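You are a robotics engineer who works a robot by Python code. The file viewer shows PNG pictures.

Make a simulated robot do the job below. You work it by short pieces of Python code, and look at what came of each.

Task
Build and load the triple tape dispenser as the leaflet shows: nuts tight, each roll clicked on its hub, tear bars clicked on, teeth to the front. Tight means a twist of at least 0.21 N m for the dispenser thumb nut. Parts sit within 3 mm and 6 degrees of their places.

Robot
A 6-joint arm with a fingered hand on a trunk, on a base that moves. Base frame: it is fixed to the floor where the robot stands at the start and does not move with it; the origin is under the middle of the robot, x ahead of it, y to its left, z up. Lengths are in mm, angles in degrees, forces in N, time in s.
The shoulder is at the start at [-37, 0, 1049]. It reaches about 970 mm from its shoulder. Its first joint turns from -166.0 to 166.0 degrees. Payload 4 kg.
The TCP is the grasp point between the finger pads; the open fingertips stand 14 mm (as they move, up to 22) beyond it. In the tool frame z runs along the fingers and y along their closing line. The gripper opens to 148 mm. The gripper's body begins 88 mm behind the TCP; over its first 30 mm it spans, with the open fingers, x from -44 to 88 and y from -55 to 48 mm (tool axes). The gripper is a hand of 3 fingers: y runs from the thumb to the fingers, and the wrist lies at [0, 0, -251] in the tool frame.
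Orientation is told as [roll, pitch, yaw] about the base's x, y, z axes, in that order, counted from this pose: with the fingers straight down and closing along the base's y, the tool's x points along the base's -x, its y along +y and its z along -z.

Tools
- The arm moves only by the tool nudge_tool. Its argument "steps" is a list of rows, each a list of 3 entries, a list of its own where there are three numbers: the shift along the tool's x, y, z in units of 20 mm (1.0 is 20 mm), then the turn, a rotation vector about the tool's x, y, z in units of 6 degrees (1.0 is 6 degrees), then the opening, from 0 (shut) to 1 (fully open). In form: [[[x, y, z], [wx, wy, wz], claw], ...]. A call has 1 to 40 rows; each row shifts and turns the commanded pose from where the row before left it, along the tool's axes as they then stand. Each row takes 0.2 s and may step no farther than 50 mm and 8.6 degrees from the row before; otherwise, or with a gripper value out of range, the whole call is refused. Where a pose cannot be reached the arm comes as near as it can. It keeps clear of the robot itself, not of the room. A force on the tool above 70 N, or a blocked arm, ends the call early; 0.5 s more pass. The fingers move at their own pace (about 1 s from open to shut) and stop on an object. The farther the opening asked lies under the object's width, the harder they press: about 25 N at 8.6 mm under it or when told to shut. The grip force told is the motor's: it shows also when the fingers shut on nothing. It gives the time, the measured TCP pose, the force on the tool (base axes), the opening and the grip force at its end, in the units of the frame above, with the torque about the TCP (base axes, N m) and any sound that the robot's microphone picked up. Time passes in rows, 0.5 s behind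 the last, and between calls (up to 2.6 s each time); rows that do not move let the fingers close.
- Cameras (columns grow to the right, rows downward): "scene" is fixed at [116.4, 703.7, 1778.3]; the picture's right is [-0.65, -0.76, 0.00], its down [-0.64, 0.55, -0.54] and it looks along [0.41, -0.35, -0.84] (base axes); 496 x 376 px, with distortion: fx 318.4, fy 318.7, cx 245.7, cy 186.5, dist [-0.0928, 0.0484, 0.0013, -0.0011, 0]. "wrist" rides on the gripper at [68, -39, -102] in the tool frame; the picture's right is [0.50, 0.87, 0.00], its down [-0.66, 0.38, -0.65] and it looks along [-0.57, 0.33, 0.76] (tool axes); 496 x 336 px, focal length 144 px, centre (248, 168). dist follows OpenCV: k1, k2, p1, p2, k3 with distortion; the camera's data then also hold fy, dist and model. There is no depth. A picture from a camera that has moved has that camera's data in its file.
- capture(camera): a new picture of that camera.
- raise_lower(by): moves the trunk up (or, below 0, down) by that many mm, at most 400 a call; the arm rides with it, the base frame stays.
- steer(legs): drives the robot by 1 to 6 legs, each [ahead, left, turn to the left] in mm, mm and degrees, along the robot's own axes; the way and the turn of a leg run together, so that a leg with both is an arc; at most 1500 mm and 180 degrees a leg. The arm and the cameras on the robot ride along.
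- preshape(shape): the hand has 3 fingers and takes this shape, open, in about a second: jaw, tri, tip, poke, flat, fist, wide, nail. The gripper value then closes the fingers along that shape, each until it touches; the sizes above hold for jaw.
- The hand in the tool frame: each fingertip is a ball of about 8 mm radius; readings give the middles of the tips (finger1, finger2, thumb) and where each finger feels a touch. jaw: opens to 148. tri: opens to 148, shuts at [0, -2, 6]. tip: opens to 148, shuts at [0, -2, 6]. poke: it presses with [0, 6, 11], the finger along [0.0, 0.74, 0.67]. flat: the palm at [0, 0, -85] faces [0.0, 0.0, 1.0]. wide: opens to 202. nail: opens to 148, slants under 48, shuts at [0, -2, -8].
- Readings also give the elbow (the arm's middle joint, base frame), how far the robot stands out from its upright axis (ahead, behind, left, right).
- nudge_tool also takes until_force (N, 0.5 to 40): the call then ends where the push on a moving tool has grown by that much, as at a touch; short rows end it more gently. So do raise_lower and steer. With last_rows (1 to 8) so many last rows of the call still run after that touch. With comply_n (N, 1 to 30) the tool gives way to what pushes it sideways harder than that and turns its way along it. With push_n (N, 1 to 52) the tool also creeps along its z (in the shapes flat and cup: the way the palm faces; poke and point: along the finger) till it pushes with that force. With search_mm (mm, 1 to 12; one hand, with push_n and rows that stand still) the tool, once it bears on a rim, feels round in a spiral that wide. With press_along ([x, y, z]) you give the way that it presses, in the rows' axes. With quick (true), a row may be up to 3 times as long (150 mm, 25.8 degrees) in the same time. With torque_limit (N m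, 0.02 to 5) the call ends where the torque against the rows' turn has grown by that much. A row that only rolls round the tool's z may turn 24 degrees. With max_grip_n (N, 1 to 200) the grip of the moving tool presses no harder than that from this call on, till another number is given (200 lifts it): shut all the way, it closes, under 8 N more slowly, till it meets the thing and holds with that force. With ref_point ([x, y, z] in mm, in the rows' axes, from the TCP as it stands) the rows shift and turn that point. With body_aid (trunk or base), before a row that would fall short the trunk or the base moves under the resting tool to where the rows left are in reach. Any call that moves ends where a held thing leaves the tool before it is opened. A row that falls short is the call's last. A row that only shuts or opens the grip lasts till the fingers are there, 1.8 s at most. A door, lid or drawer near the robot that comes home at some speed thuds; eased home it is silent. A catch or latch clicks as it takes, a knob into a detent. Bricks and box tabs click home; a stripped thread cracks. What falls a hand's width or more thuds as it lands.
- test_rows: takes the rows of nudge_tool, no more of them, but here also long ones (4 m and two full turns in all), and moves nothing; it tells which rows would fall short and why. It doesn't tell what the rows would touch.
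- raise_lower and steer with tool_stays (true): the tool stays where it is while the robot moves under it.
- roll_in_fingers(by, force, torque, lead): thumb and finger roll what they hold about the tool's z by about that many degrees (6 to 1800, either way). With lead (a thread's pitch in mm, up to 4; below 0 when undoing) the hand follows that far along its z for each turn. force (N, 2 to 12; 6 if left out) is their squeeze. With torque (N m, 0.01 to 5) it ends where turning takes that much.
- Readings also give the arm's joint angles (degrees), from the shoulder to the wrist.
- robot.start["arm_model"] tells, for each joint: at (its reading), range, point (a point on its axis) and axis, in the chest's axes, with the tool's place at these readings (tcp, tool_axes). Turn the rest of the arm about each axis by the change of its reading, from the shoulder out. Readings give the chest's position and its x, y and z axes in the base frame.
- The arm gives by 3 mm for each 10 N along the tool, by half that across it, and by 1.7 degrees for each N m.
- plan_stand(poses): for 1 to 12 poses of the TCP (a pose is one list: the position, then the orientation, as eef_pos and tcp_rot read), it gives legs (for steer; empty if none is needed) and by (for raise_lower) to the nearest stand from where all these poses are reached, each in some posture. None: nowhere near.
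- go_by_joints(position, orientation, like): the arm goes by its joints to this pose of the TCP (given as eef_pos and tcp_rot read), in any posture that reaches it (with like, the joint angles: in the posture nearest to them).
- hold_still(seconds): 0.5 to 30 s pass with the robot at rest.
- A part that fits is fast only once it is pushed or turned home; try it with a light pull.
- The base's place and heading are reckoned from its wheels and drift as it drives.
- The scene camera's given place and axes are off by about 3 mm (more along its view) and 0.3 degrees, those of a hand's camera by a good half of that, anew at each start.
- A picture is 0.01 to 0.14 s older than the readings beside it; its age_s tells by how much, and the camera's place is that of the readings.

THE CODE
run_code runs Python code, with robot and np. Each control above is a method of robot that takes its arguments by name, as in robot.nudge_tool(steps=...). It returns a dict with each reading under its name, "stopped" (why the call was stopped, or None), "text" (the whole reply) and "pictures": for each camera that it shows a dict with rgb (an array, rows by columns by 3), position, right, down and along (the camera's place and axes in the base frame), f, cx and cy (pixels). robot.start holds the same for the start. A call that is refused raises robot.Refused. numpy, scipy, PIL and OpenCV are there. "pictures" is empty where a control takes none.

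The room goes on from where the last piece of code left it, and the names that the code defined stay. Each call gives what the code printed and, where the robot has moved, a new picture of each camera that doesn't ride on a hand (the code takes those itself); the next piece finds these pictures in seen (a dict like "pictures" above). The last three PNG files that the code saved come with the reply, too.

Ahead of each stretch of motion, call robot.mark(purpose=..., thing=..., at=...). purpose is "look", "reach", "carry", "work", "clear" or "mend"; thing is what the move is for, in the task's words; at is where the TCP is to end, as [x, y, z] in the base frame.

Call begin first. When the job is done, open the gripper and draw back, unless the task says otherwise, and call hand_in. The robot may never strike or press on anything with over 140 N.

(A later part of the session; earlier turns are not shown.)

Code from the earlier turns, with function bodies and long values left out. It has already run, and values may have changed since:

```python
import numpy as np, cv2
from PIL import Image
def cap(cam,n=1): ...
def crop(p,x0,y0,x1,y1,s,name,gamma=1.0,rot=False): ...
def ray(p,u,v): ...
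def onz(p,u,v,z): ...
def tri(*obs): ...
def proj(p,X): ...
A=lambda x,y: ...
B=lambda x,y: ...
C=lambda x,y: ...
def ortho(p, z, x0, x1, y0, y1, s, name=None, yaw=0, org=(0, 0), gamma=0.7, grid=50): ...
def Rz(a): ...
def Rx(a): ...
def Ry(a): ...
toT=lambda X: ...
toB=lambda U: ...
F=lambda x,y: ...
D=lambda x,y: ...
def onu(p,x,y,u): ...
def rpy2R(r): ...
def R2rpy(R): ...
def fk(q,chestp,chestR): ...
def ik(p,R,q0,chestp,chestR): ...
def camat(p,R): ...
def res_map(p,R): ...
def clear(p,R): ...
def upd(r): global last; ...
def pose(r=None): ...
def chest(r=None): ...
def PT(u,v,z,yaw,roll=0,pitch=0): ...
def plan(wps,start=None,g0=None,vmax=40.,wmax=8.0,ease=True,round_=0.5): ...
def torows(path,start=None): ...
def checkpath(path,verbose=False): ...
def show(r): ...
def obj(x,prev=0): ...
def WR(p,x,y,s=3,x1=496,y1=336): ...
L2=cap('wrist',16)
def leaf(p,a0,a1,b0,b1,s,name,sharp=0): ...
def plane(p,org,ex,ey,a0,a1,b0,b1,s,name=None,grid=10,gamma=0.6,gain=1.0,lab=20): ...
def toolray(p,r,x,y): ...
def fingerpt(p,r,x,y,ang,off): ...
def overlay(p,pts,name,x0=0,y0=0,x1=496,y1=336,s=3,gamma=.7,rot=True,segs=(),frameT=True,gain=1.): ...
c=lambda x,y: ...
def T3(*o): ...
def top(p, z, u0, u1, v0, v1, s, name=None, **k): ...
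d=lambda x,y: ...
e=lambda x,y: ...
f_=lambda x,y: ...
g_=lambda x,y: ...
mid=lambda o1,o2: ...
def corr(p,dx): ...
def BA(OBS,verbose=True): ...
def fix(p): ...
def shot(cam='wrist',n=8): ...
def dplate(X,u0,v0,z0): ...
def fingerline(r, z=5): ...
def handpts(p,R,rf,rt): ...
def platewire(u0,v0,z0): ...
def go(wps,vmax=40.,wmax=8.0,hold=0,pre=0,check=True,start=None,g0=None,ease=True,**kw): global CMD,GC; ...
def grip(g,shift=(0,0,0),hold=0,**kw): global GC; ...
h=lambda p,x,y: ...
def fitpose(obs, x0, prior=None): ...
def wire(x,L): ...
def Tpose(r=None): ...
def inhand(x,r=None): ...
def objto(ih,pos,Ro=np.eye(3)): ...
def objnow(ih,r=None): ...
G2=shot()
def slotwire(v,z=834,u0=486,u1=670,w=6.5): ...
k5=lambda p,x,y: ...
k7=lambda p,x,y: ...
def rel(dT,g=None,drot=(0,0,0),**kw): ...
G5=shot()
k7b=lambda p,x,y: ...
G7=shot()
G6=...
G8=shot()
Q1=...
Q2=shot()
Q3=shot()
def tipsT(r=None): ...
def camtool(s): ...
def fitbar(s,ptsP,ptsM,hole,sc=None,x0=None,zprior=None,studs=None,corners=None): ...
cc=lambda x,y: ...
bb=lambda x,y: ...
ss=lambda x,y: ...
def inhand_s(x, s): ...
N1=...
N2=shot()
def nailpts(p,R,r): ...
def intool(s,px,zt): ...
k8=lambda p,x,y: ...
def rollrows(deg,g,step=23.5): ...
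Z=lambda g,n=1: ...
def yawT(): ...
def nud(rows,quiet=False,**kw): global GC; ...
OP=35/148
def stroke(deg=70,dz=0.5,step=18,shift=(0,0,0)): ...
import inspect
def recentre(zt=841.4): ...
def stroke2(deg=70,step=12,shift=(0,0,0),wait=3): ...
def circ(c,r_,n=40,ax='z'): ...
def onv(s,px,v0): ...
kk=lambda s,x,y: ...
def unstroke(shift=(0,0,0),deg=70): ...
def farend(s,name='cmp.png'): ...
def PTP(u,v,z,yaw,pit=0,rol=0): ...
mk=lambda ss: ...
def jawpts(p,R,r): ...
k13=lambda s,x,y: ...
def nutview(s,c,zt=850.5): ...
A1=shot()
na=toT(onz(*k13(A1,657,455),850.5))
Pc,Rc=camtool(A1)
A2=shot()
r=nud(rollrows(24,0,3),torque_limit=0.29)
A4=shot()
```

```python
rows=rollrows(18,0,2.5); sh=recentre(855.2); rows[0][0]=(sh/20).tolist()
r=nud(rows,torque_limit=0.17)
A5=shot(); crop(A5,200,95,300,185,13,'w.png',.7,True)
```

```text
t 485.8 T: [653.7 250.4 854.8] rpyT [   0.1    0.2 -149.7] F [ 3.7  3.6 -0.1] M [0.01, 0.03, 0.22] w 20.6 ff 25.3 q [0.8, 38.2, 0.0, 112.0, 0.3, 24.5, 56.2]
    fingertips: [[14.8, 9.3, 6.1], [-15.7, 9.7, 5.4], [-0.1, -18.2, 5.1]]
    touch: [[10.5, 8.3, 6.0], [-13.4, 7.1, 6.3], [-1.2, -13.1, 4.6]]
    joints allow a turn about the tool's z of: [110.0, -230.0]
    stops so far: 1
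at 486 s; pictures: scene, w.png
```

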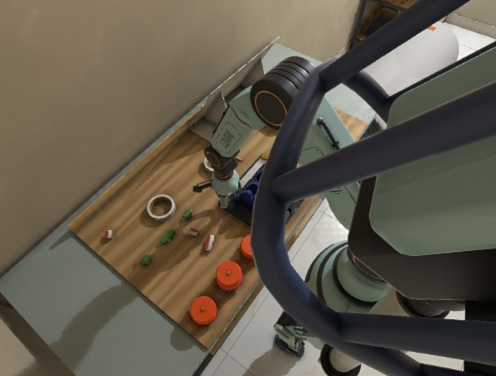

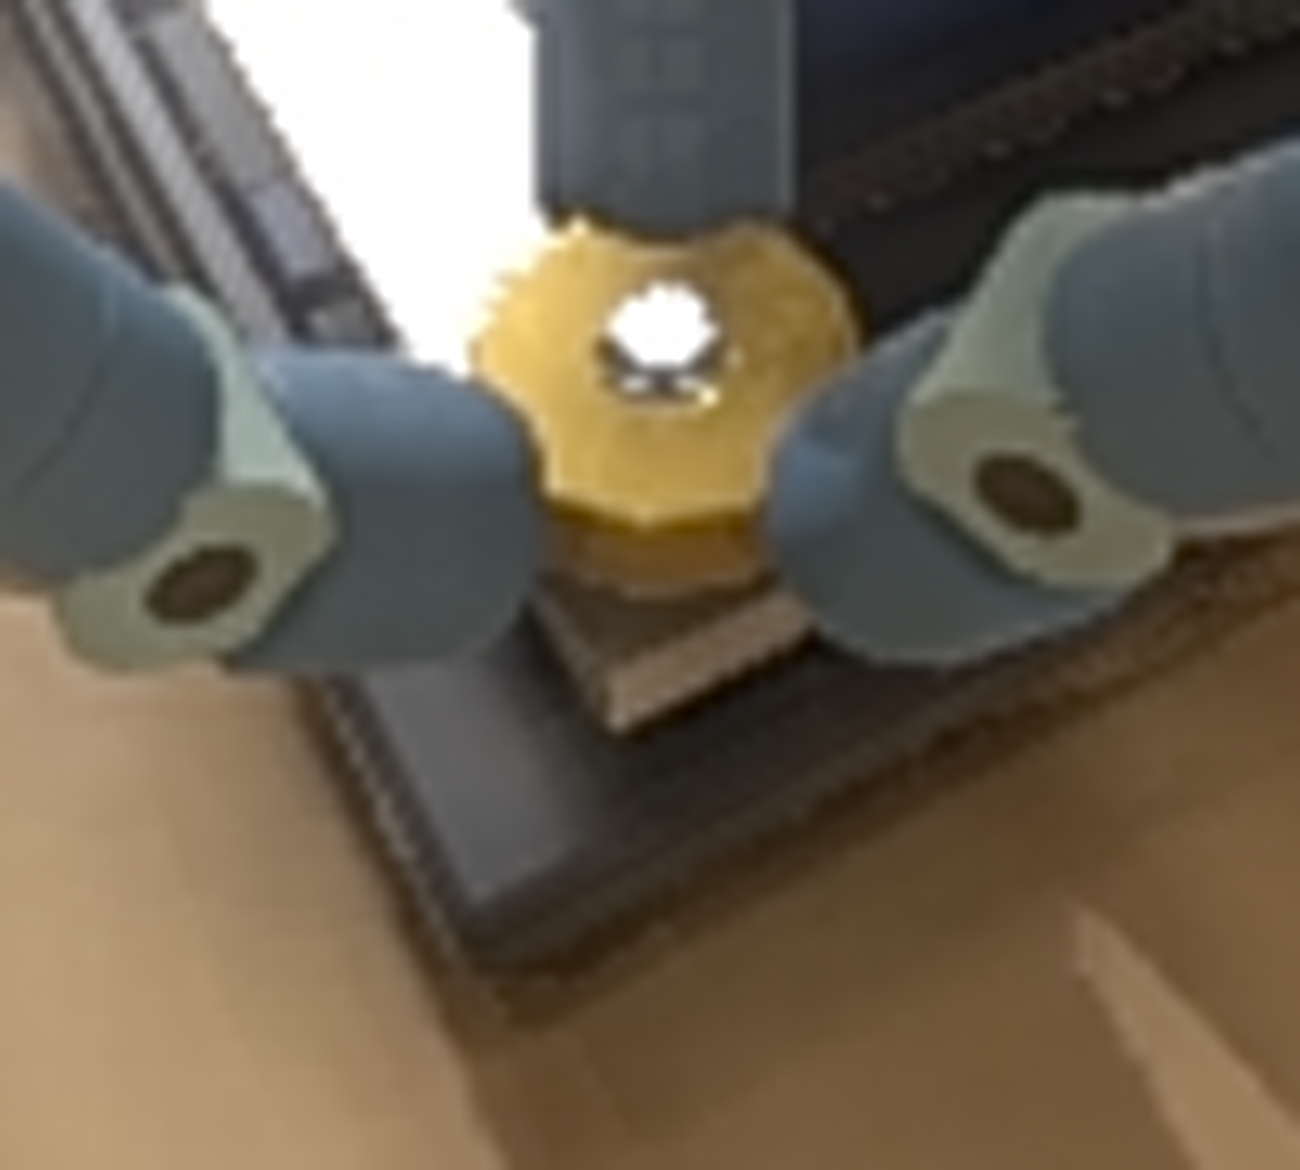

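```python
b=rollrows(-34,OP,12); b[0][0]=(recentre(855.4)/20).tolist()
r=nud(Z(OP)+b+Z(0,5),max_grip_n=200)
r=nud(rollrows(34,0,3),torque_limit=0.31)
A6=shot(); crop(A6,200,95,300,185,13,'w.png',.7,True)
```

```text
t 489.9 T: [652.7 249.9 855.5] rpyT [   0.2    0.1 -116.3] F [ 1.3 -0.   1. ] M [0.01, 0.01, 0.01] w 22.4 ff 17.3 q [0.9, 38.1, 0.0, 112.1, 0.3, 24.4, 22.7]
    mean force: [0.58, 0.83, 0.37]
    fingertips: [[15.0, 10.0, 5.7], [-15.9, 10.3, 5.1], [-0.1, -18.2, 5.1]]
    touch: [[11.8, 5.9, 5.6], [-11.5, 5.9, 5.4], [-0.2, -12.7, 4.6]]
    joints allow a turn about the tool's z of: [150.0, -190.0]
    stops so far: 1
t 495.1 T: [651.8 248.7 855.7] rpyT [  -0.1    0.2 -145.5] F [ 0.5 -1.   0.4] M [0.02, 0.01, 0.31] w 21.9 ff 25.1 q [1.0, 38.3, 0.0, 111.8, 0.5, 24.8, 51.5]
    fingertips: [[14.2, 9.7, 6.1], [-16.0, 9.0, 4.9], [-0.1, -18.2, 5.1]]
    touch: [[11.0, 6.4, 6.9], [-13.1, 6.5, 5.3], [0.8, -14.1, 5.9]]
    joints allow a turn about the tool's z of: [120.0, -220.0]
    stops so far: 1
    stopped in row 12: the torque grew by the amount asked; the commanded pose is now the measured one
at 495 s; pictures: scene, w.png
```

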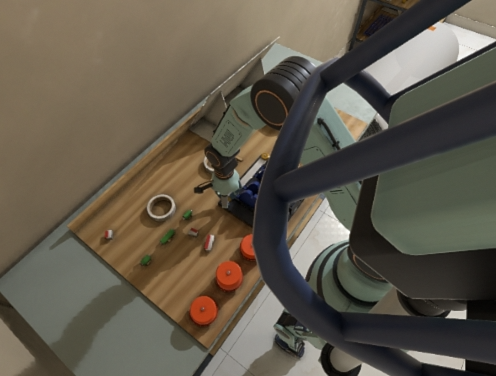

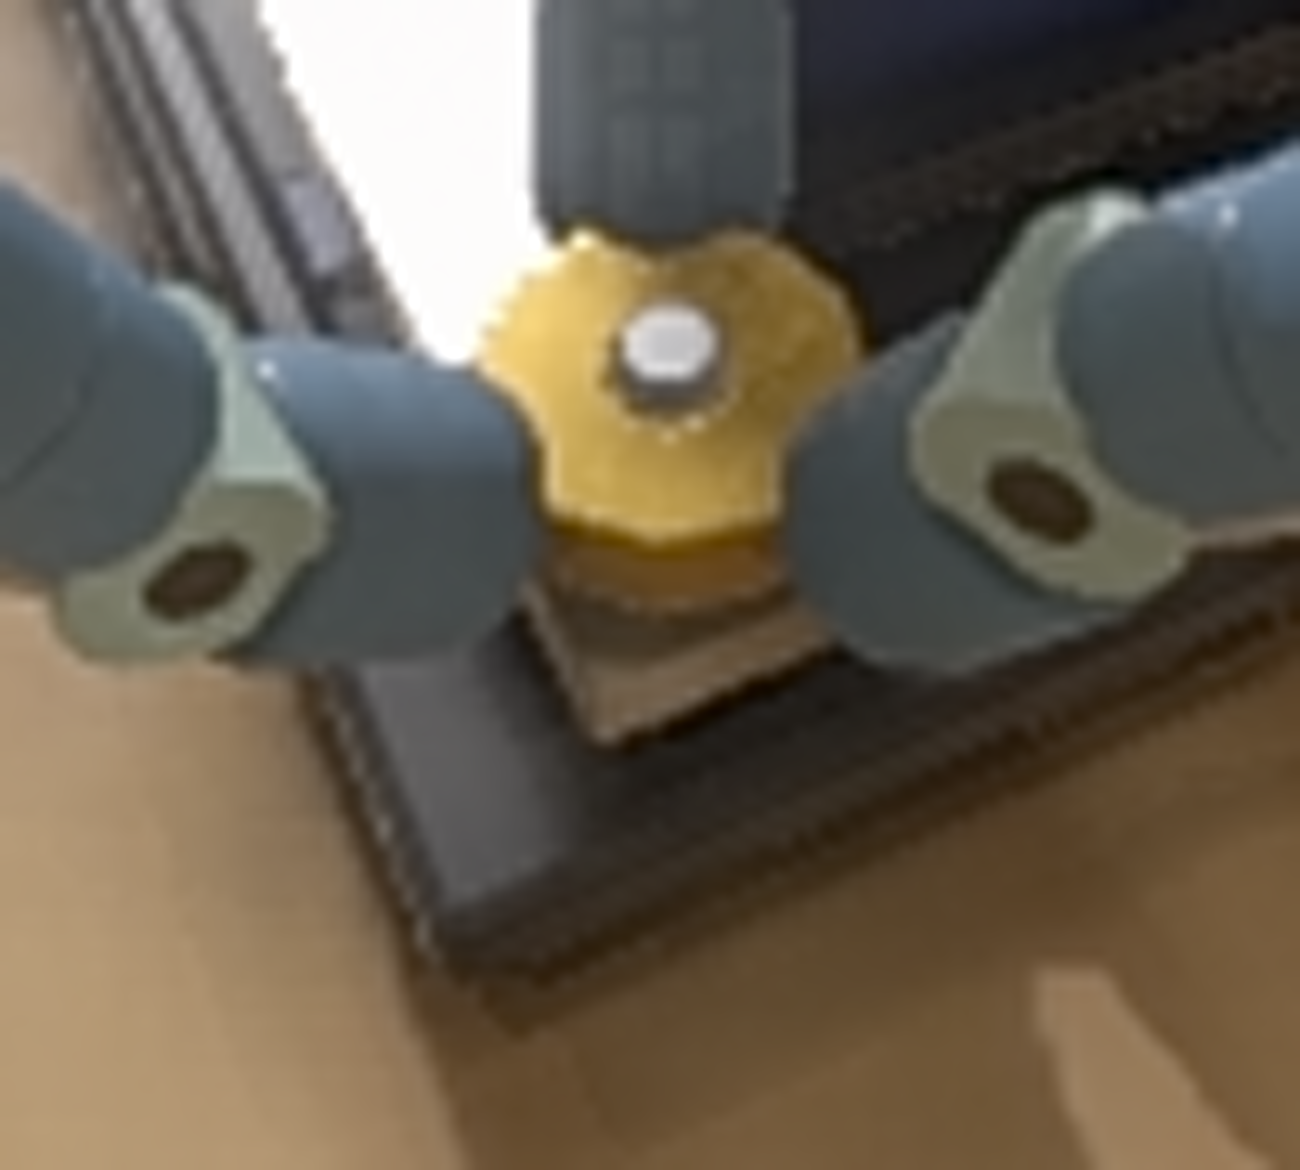

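```python
print(type(leaf)); 
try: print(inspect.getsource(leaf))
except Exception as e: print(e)
for nm in ('L1','L2','L1c','W1c','P1c','P2','G1','G2','G3','G4','G5','G6','G7','G8','H2','H3','Q1','Q2','Q3','Q4','Q5','Q6','Q7','Q8','N1','N2'):
    s=globals()[nm]
    try: print(nm,toT(s['position']),toT(s['along']).round(2).tolist())
    except Exception as e: print(nm,type(s))
crop(L2,0,0,496,336,4,'a.png',.8,True)
```

```text
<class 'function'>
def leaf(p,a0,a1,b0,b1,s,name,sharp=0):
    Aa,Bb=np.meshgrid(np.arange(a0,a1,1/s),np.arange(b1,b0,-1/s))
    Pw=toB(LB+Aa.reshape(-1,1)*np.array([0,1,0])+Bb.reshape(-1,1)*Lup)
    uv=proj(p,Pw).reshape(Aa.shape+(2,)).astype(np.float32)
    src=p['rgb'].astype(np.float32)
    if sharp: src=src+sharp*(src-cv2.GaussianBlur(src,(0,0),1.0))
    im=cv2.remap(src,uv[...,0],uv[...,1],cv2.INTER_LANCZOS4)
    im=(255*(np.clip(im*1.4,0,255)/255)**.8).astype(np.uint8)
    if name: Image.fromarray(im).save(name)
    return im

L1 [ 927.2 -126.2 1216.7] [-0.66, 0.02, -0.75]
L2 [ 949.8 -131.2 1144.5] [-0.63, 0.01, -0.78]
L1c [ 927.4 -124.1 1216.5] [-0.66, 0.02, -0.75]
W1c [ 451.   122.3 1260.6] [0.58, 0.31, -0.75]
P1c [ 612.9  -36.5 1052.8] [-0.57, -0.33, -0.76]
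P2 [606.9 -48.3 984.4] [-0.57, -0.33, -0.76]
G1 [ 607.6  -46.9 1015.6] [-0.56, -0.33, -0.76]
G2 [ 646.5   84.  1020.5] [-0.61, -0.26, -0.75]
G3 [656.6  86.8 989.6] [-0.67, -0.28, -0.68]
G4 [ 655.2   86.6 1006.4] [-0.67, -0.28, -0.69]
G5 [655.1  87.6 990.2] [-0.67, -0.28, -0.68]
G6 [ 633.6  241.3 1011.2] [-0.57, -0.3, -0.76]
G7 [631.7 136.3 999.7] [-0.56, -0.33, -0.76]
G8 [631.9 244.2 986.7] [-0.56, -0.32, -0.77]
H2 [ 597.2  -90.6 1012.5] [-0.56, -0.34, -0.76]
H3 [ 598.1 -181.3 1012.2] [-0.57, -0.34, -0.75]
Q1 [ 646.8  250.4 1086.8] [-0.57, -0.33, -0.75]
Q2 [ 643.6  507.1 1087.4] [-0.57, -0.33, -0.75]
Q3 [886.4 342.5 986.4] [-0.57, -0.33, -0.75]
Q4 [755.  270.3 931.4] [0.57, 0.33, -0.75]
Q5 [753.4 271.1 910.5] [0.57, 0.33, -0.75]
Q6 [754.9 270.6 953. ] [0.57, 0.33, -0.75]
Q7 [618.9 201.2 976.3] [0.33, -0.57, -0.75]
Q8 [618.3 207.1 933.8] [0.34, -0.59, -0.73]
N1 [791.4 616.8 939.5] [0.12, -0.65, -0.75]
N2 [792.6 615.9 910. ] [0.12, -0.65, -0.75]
at 495 s; pictures: a.png
```

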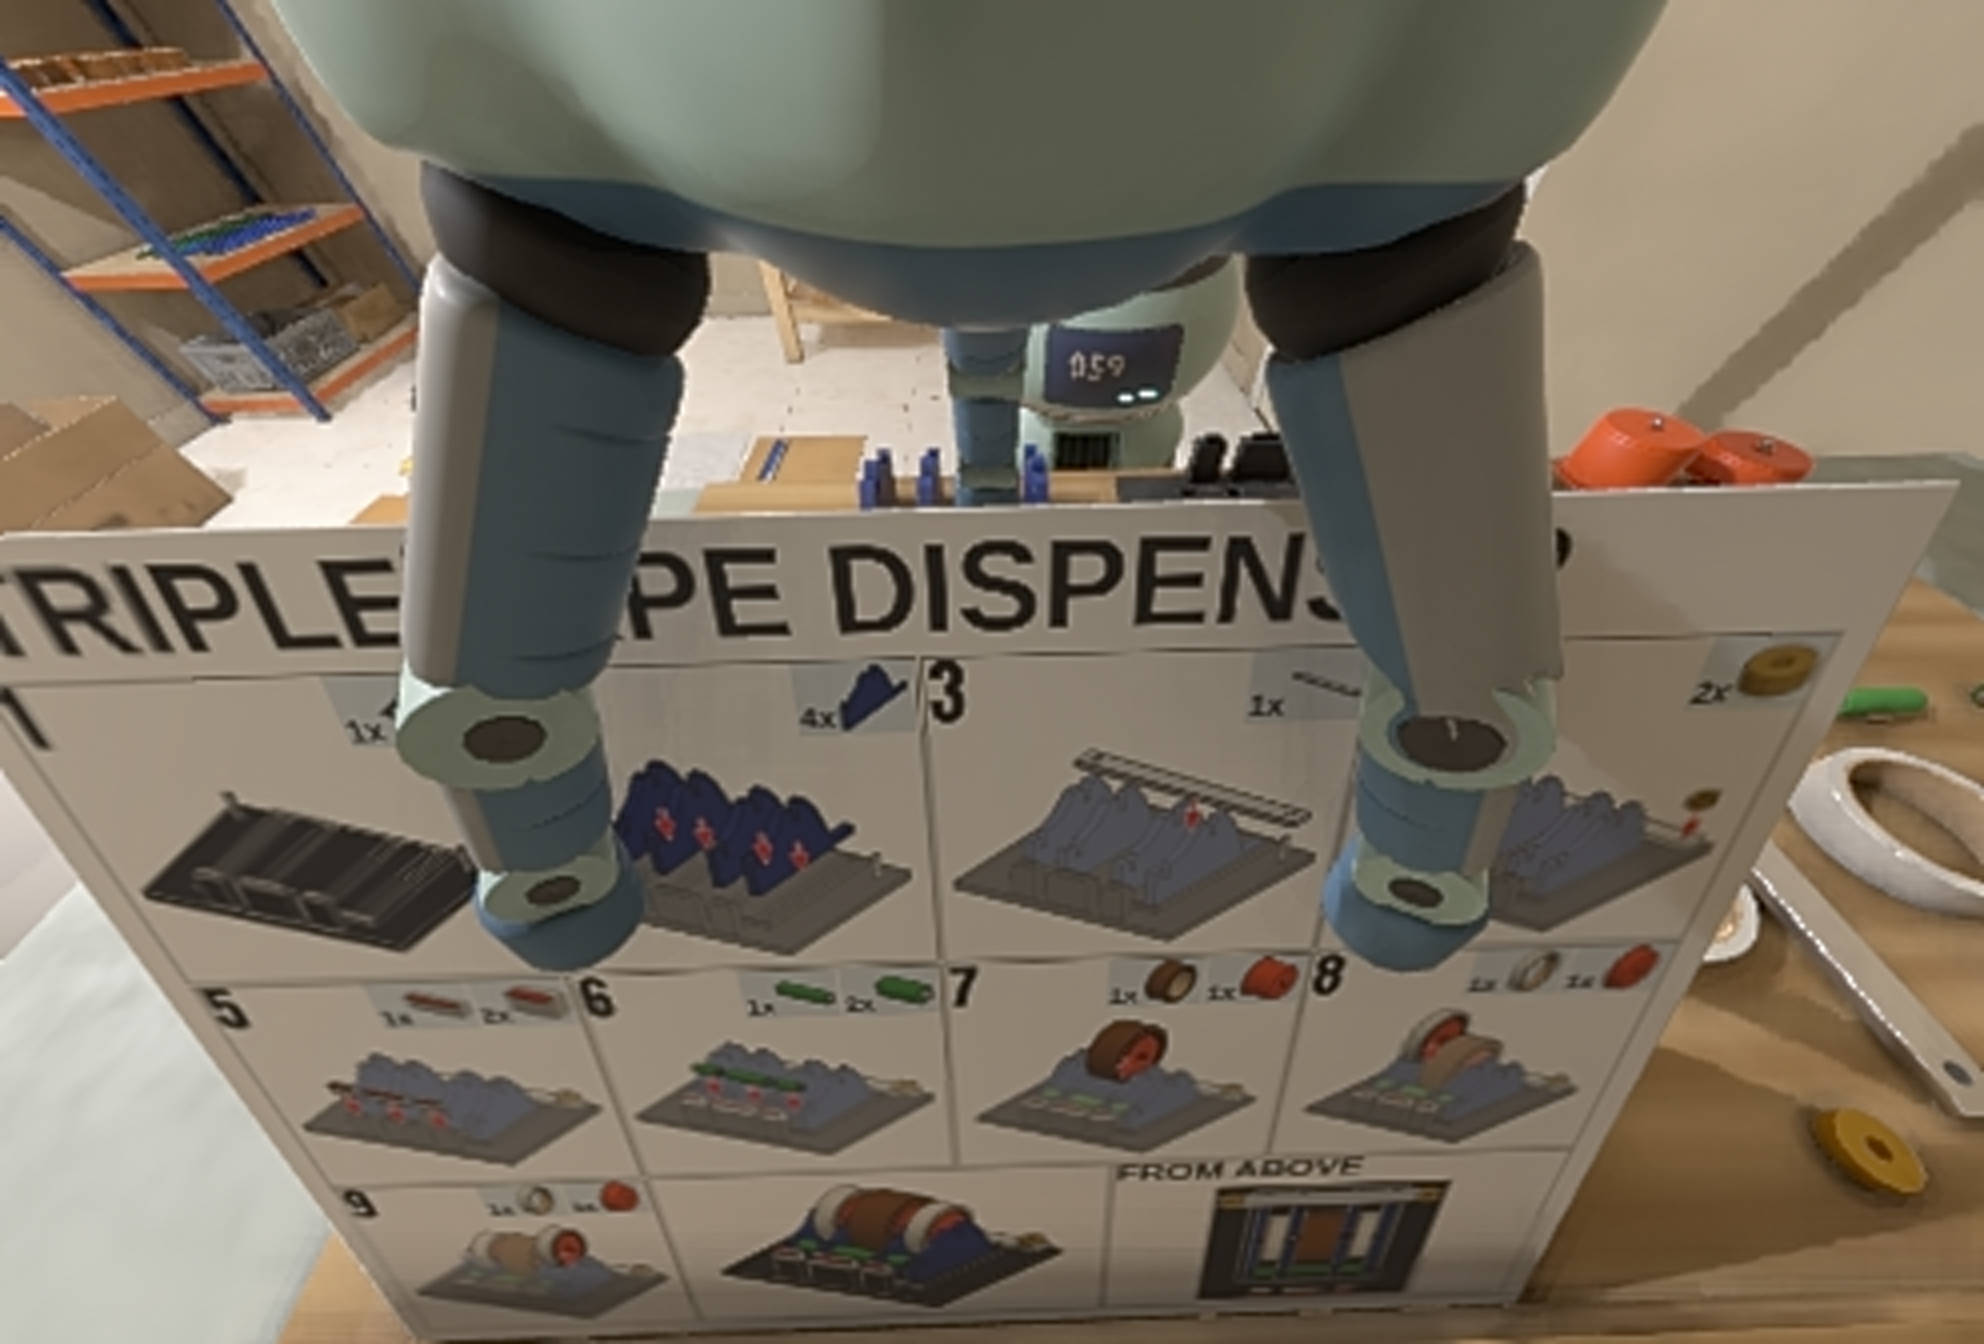

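```python
crop(L2,90,5,430,100,5,'a.png',.8,True)
crop(Q1,0,0,496,336,4,'b.png',.6,True)
crop(Q2,0,0,496,336,4,'c.png',.7,True)
```

```text
at 495 s; pictures: a.png, b.png, c.png
```

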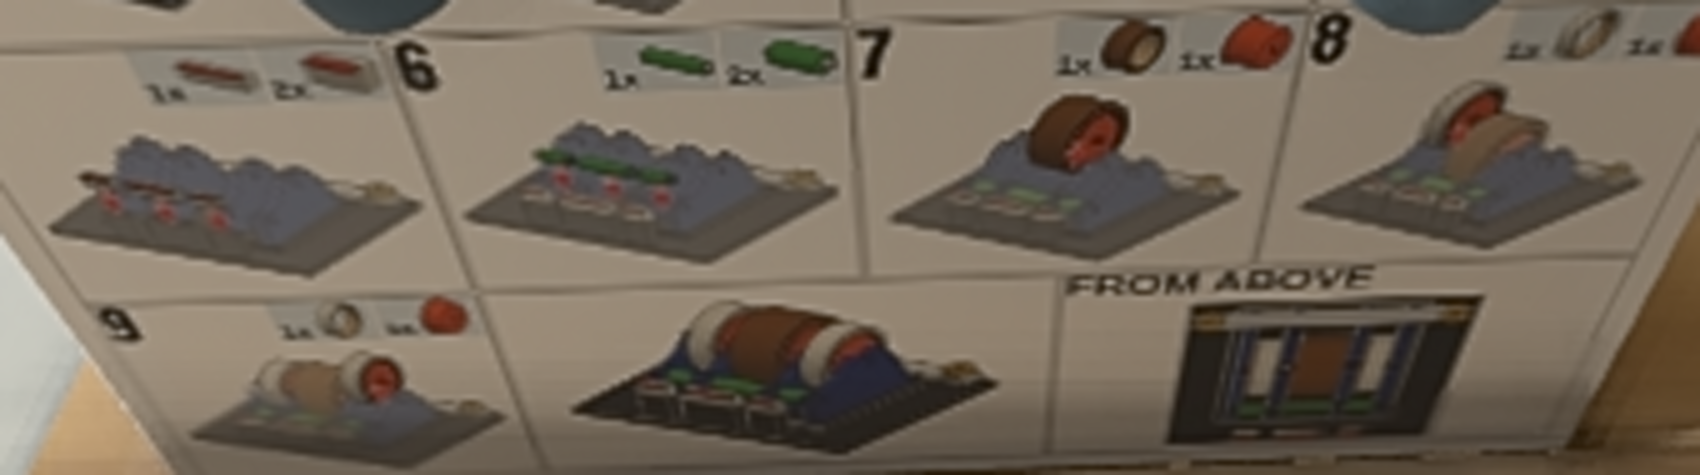

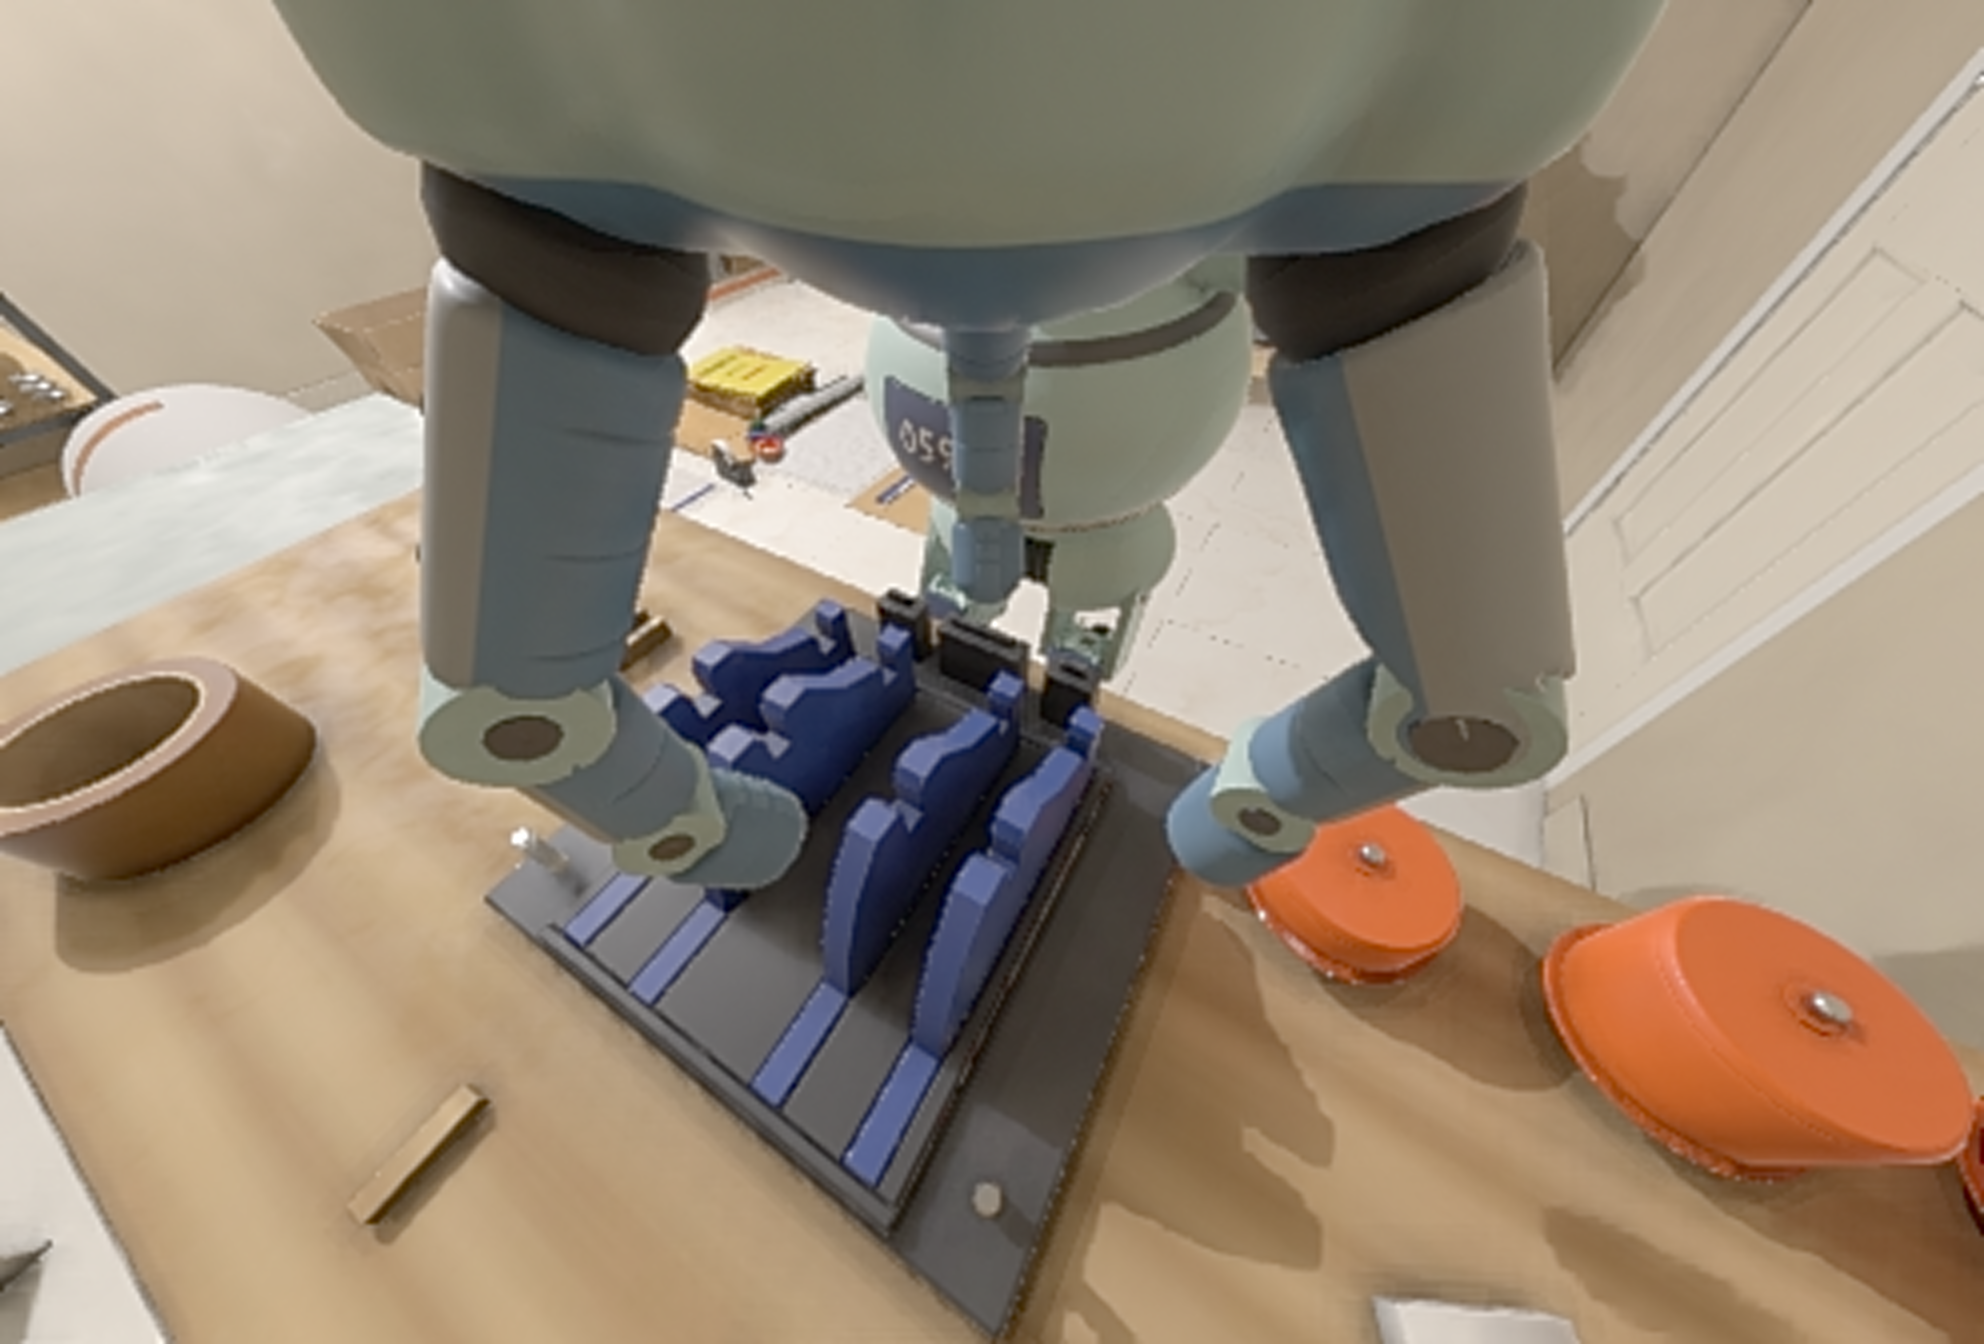

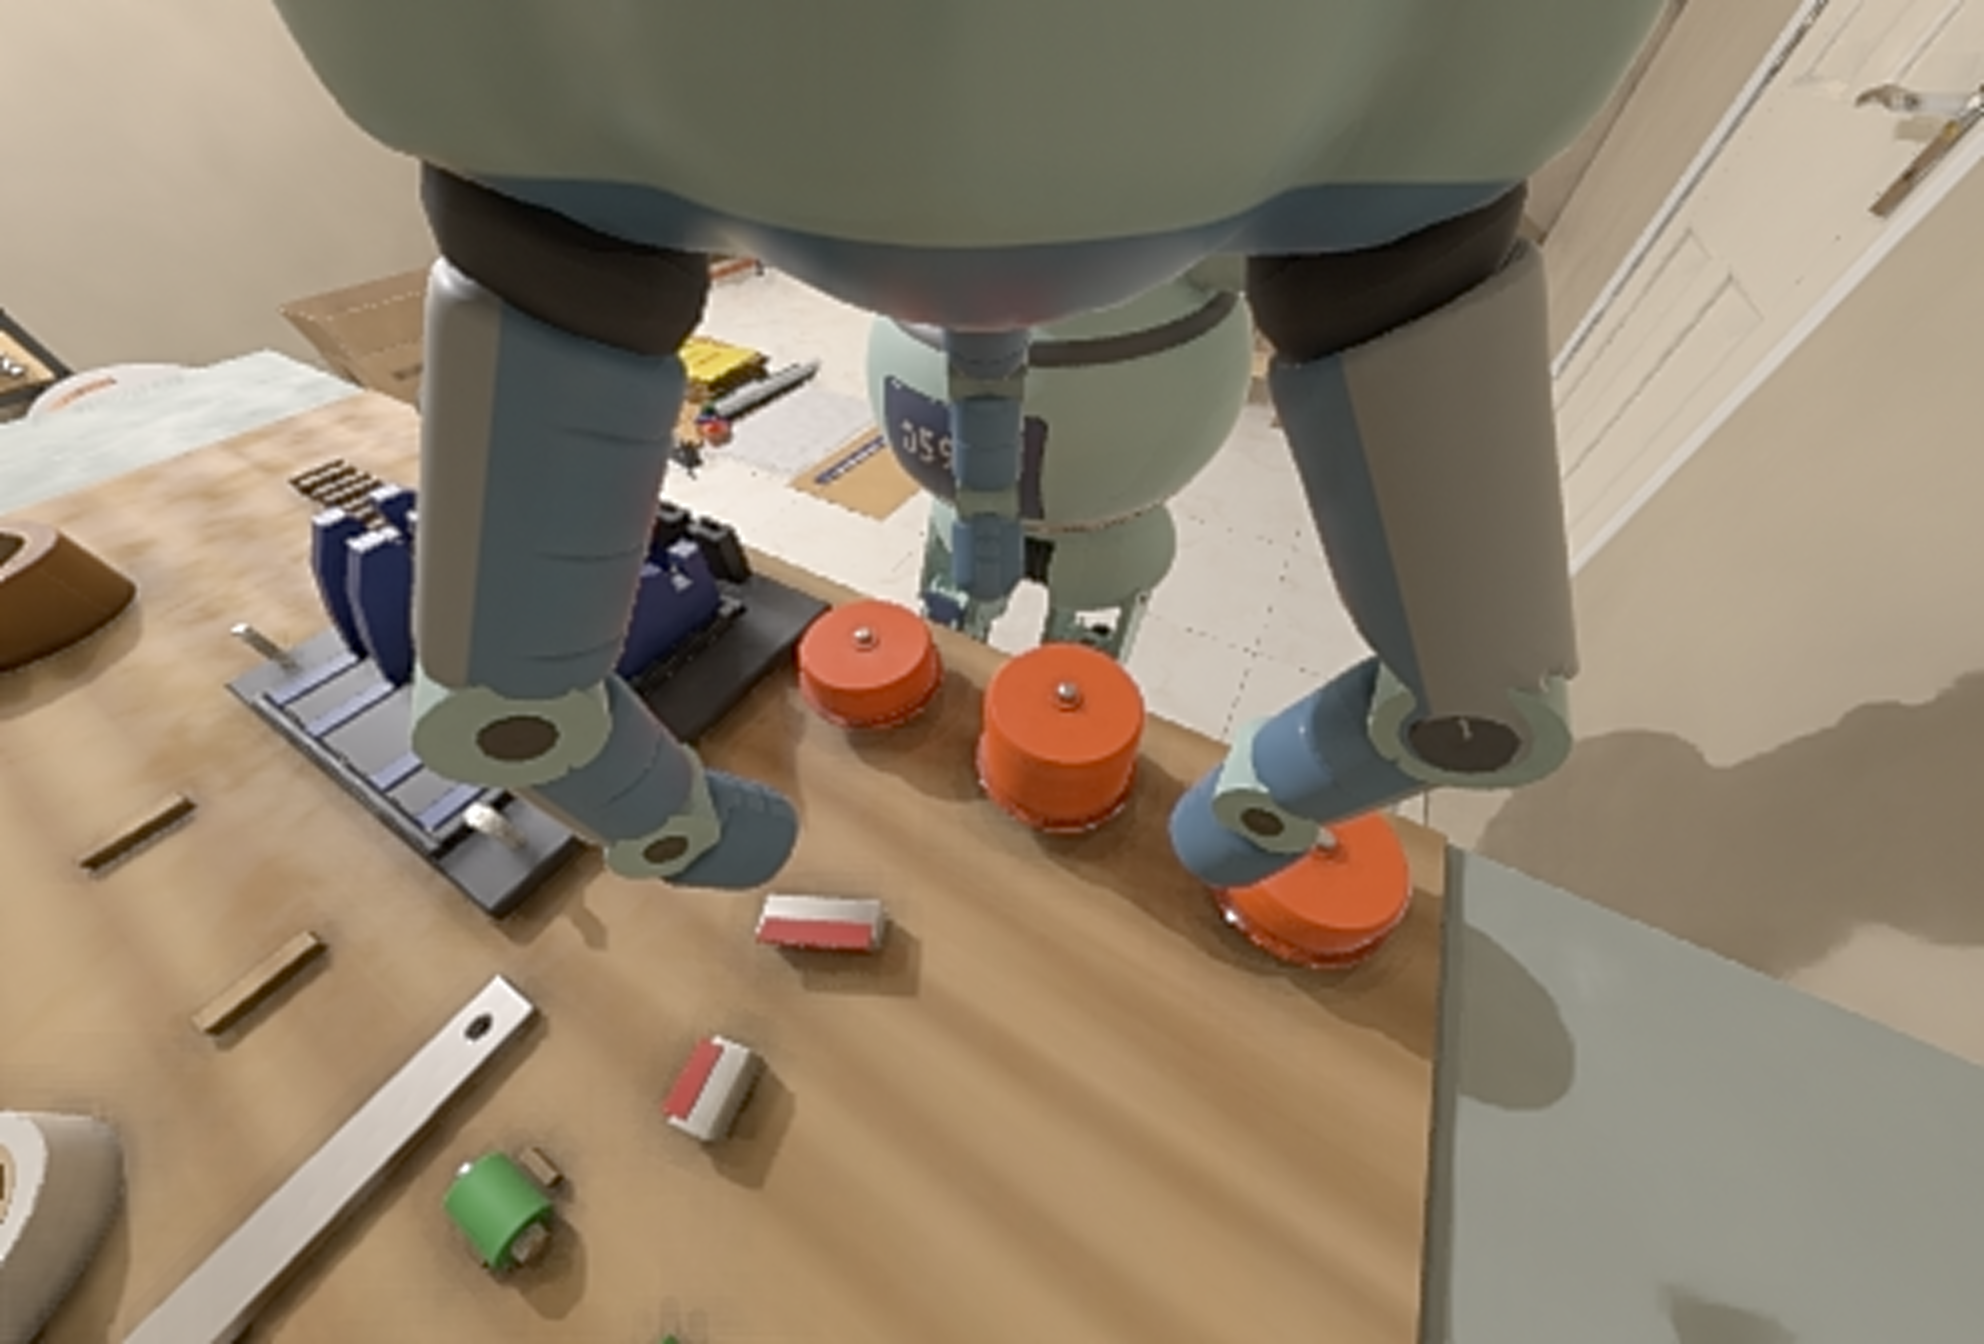

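```python
def zoomat(s,X,half=30,sc=10,gamma=.55,gain=1.0):
    c=proj(s,toB(np.array([X],float)))[0]; x0=int(round(c[0]))-half; y0=int(round(c[1]))-half
    pad=np.pad(s['rgb'],((200,200),(200,200),(0,0)))
    im=pad[y0+200:y0+200+2*half,x0+200:x0+200+2*half]
    im=255*(np.clip(im*gain,0,255)/255.)**gamma
    im=np.clip(cv2.resize(im.astype(np.float32),None,fx=sc,fy=sc,interpolation=cv2.INTER_CUBIC),0,255).astype(np.uint8)[::-1,::-1]
    return np.ascontiguousarray(im),(x0+2*half,y0+2*half,sc)
def sheet(L,name,cols=3,**k):
    ims=[];info=[]
    for s,X in L:
        im,i_=zoomat(s,X,**k); ims.append(im); info.append((s,)+i_)
    while len(ims)%cols: ims.append(ims[0]*0)
    Image.fromarray(np.vstack([np.hstack(ims[i:i+cols]) for i in range(0,len(ims),cols)])).save(name)
    n_=ims[0].shape[0]
    def pick(x,y):
        s,x1,y1,sc=info[int(y//n_)*cols+int(x//n_)]; return WR(s,x%n_,y%n_,sc,x1,y1)
    return pick
pkP=sheet([(s,(459,136,865)) for s in (Q1,G2,G6,G7,G8,G5)],'a.png',half=40,sc=8,gamma=.45,gain=1.5)
pkT=sheet([(Q2,(603,405,820)),(Q2,(672,405,820)),(Q3,(640,405,820)),(N1,(640,405,820)),(N2,(640,405,820)),(N1,(893,579,820))],'b.png',half=26,sc=12,gamma=.8)
```

```text
at 495 s; pictures: a.png, b.png
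```

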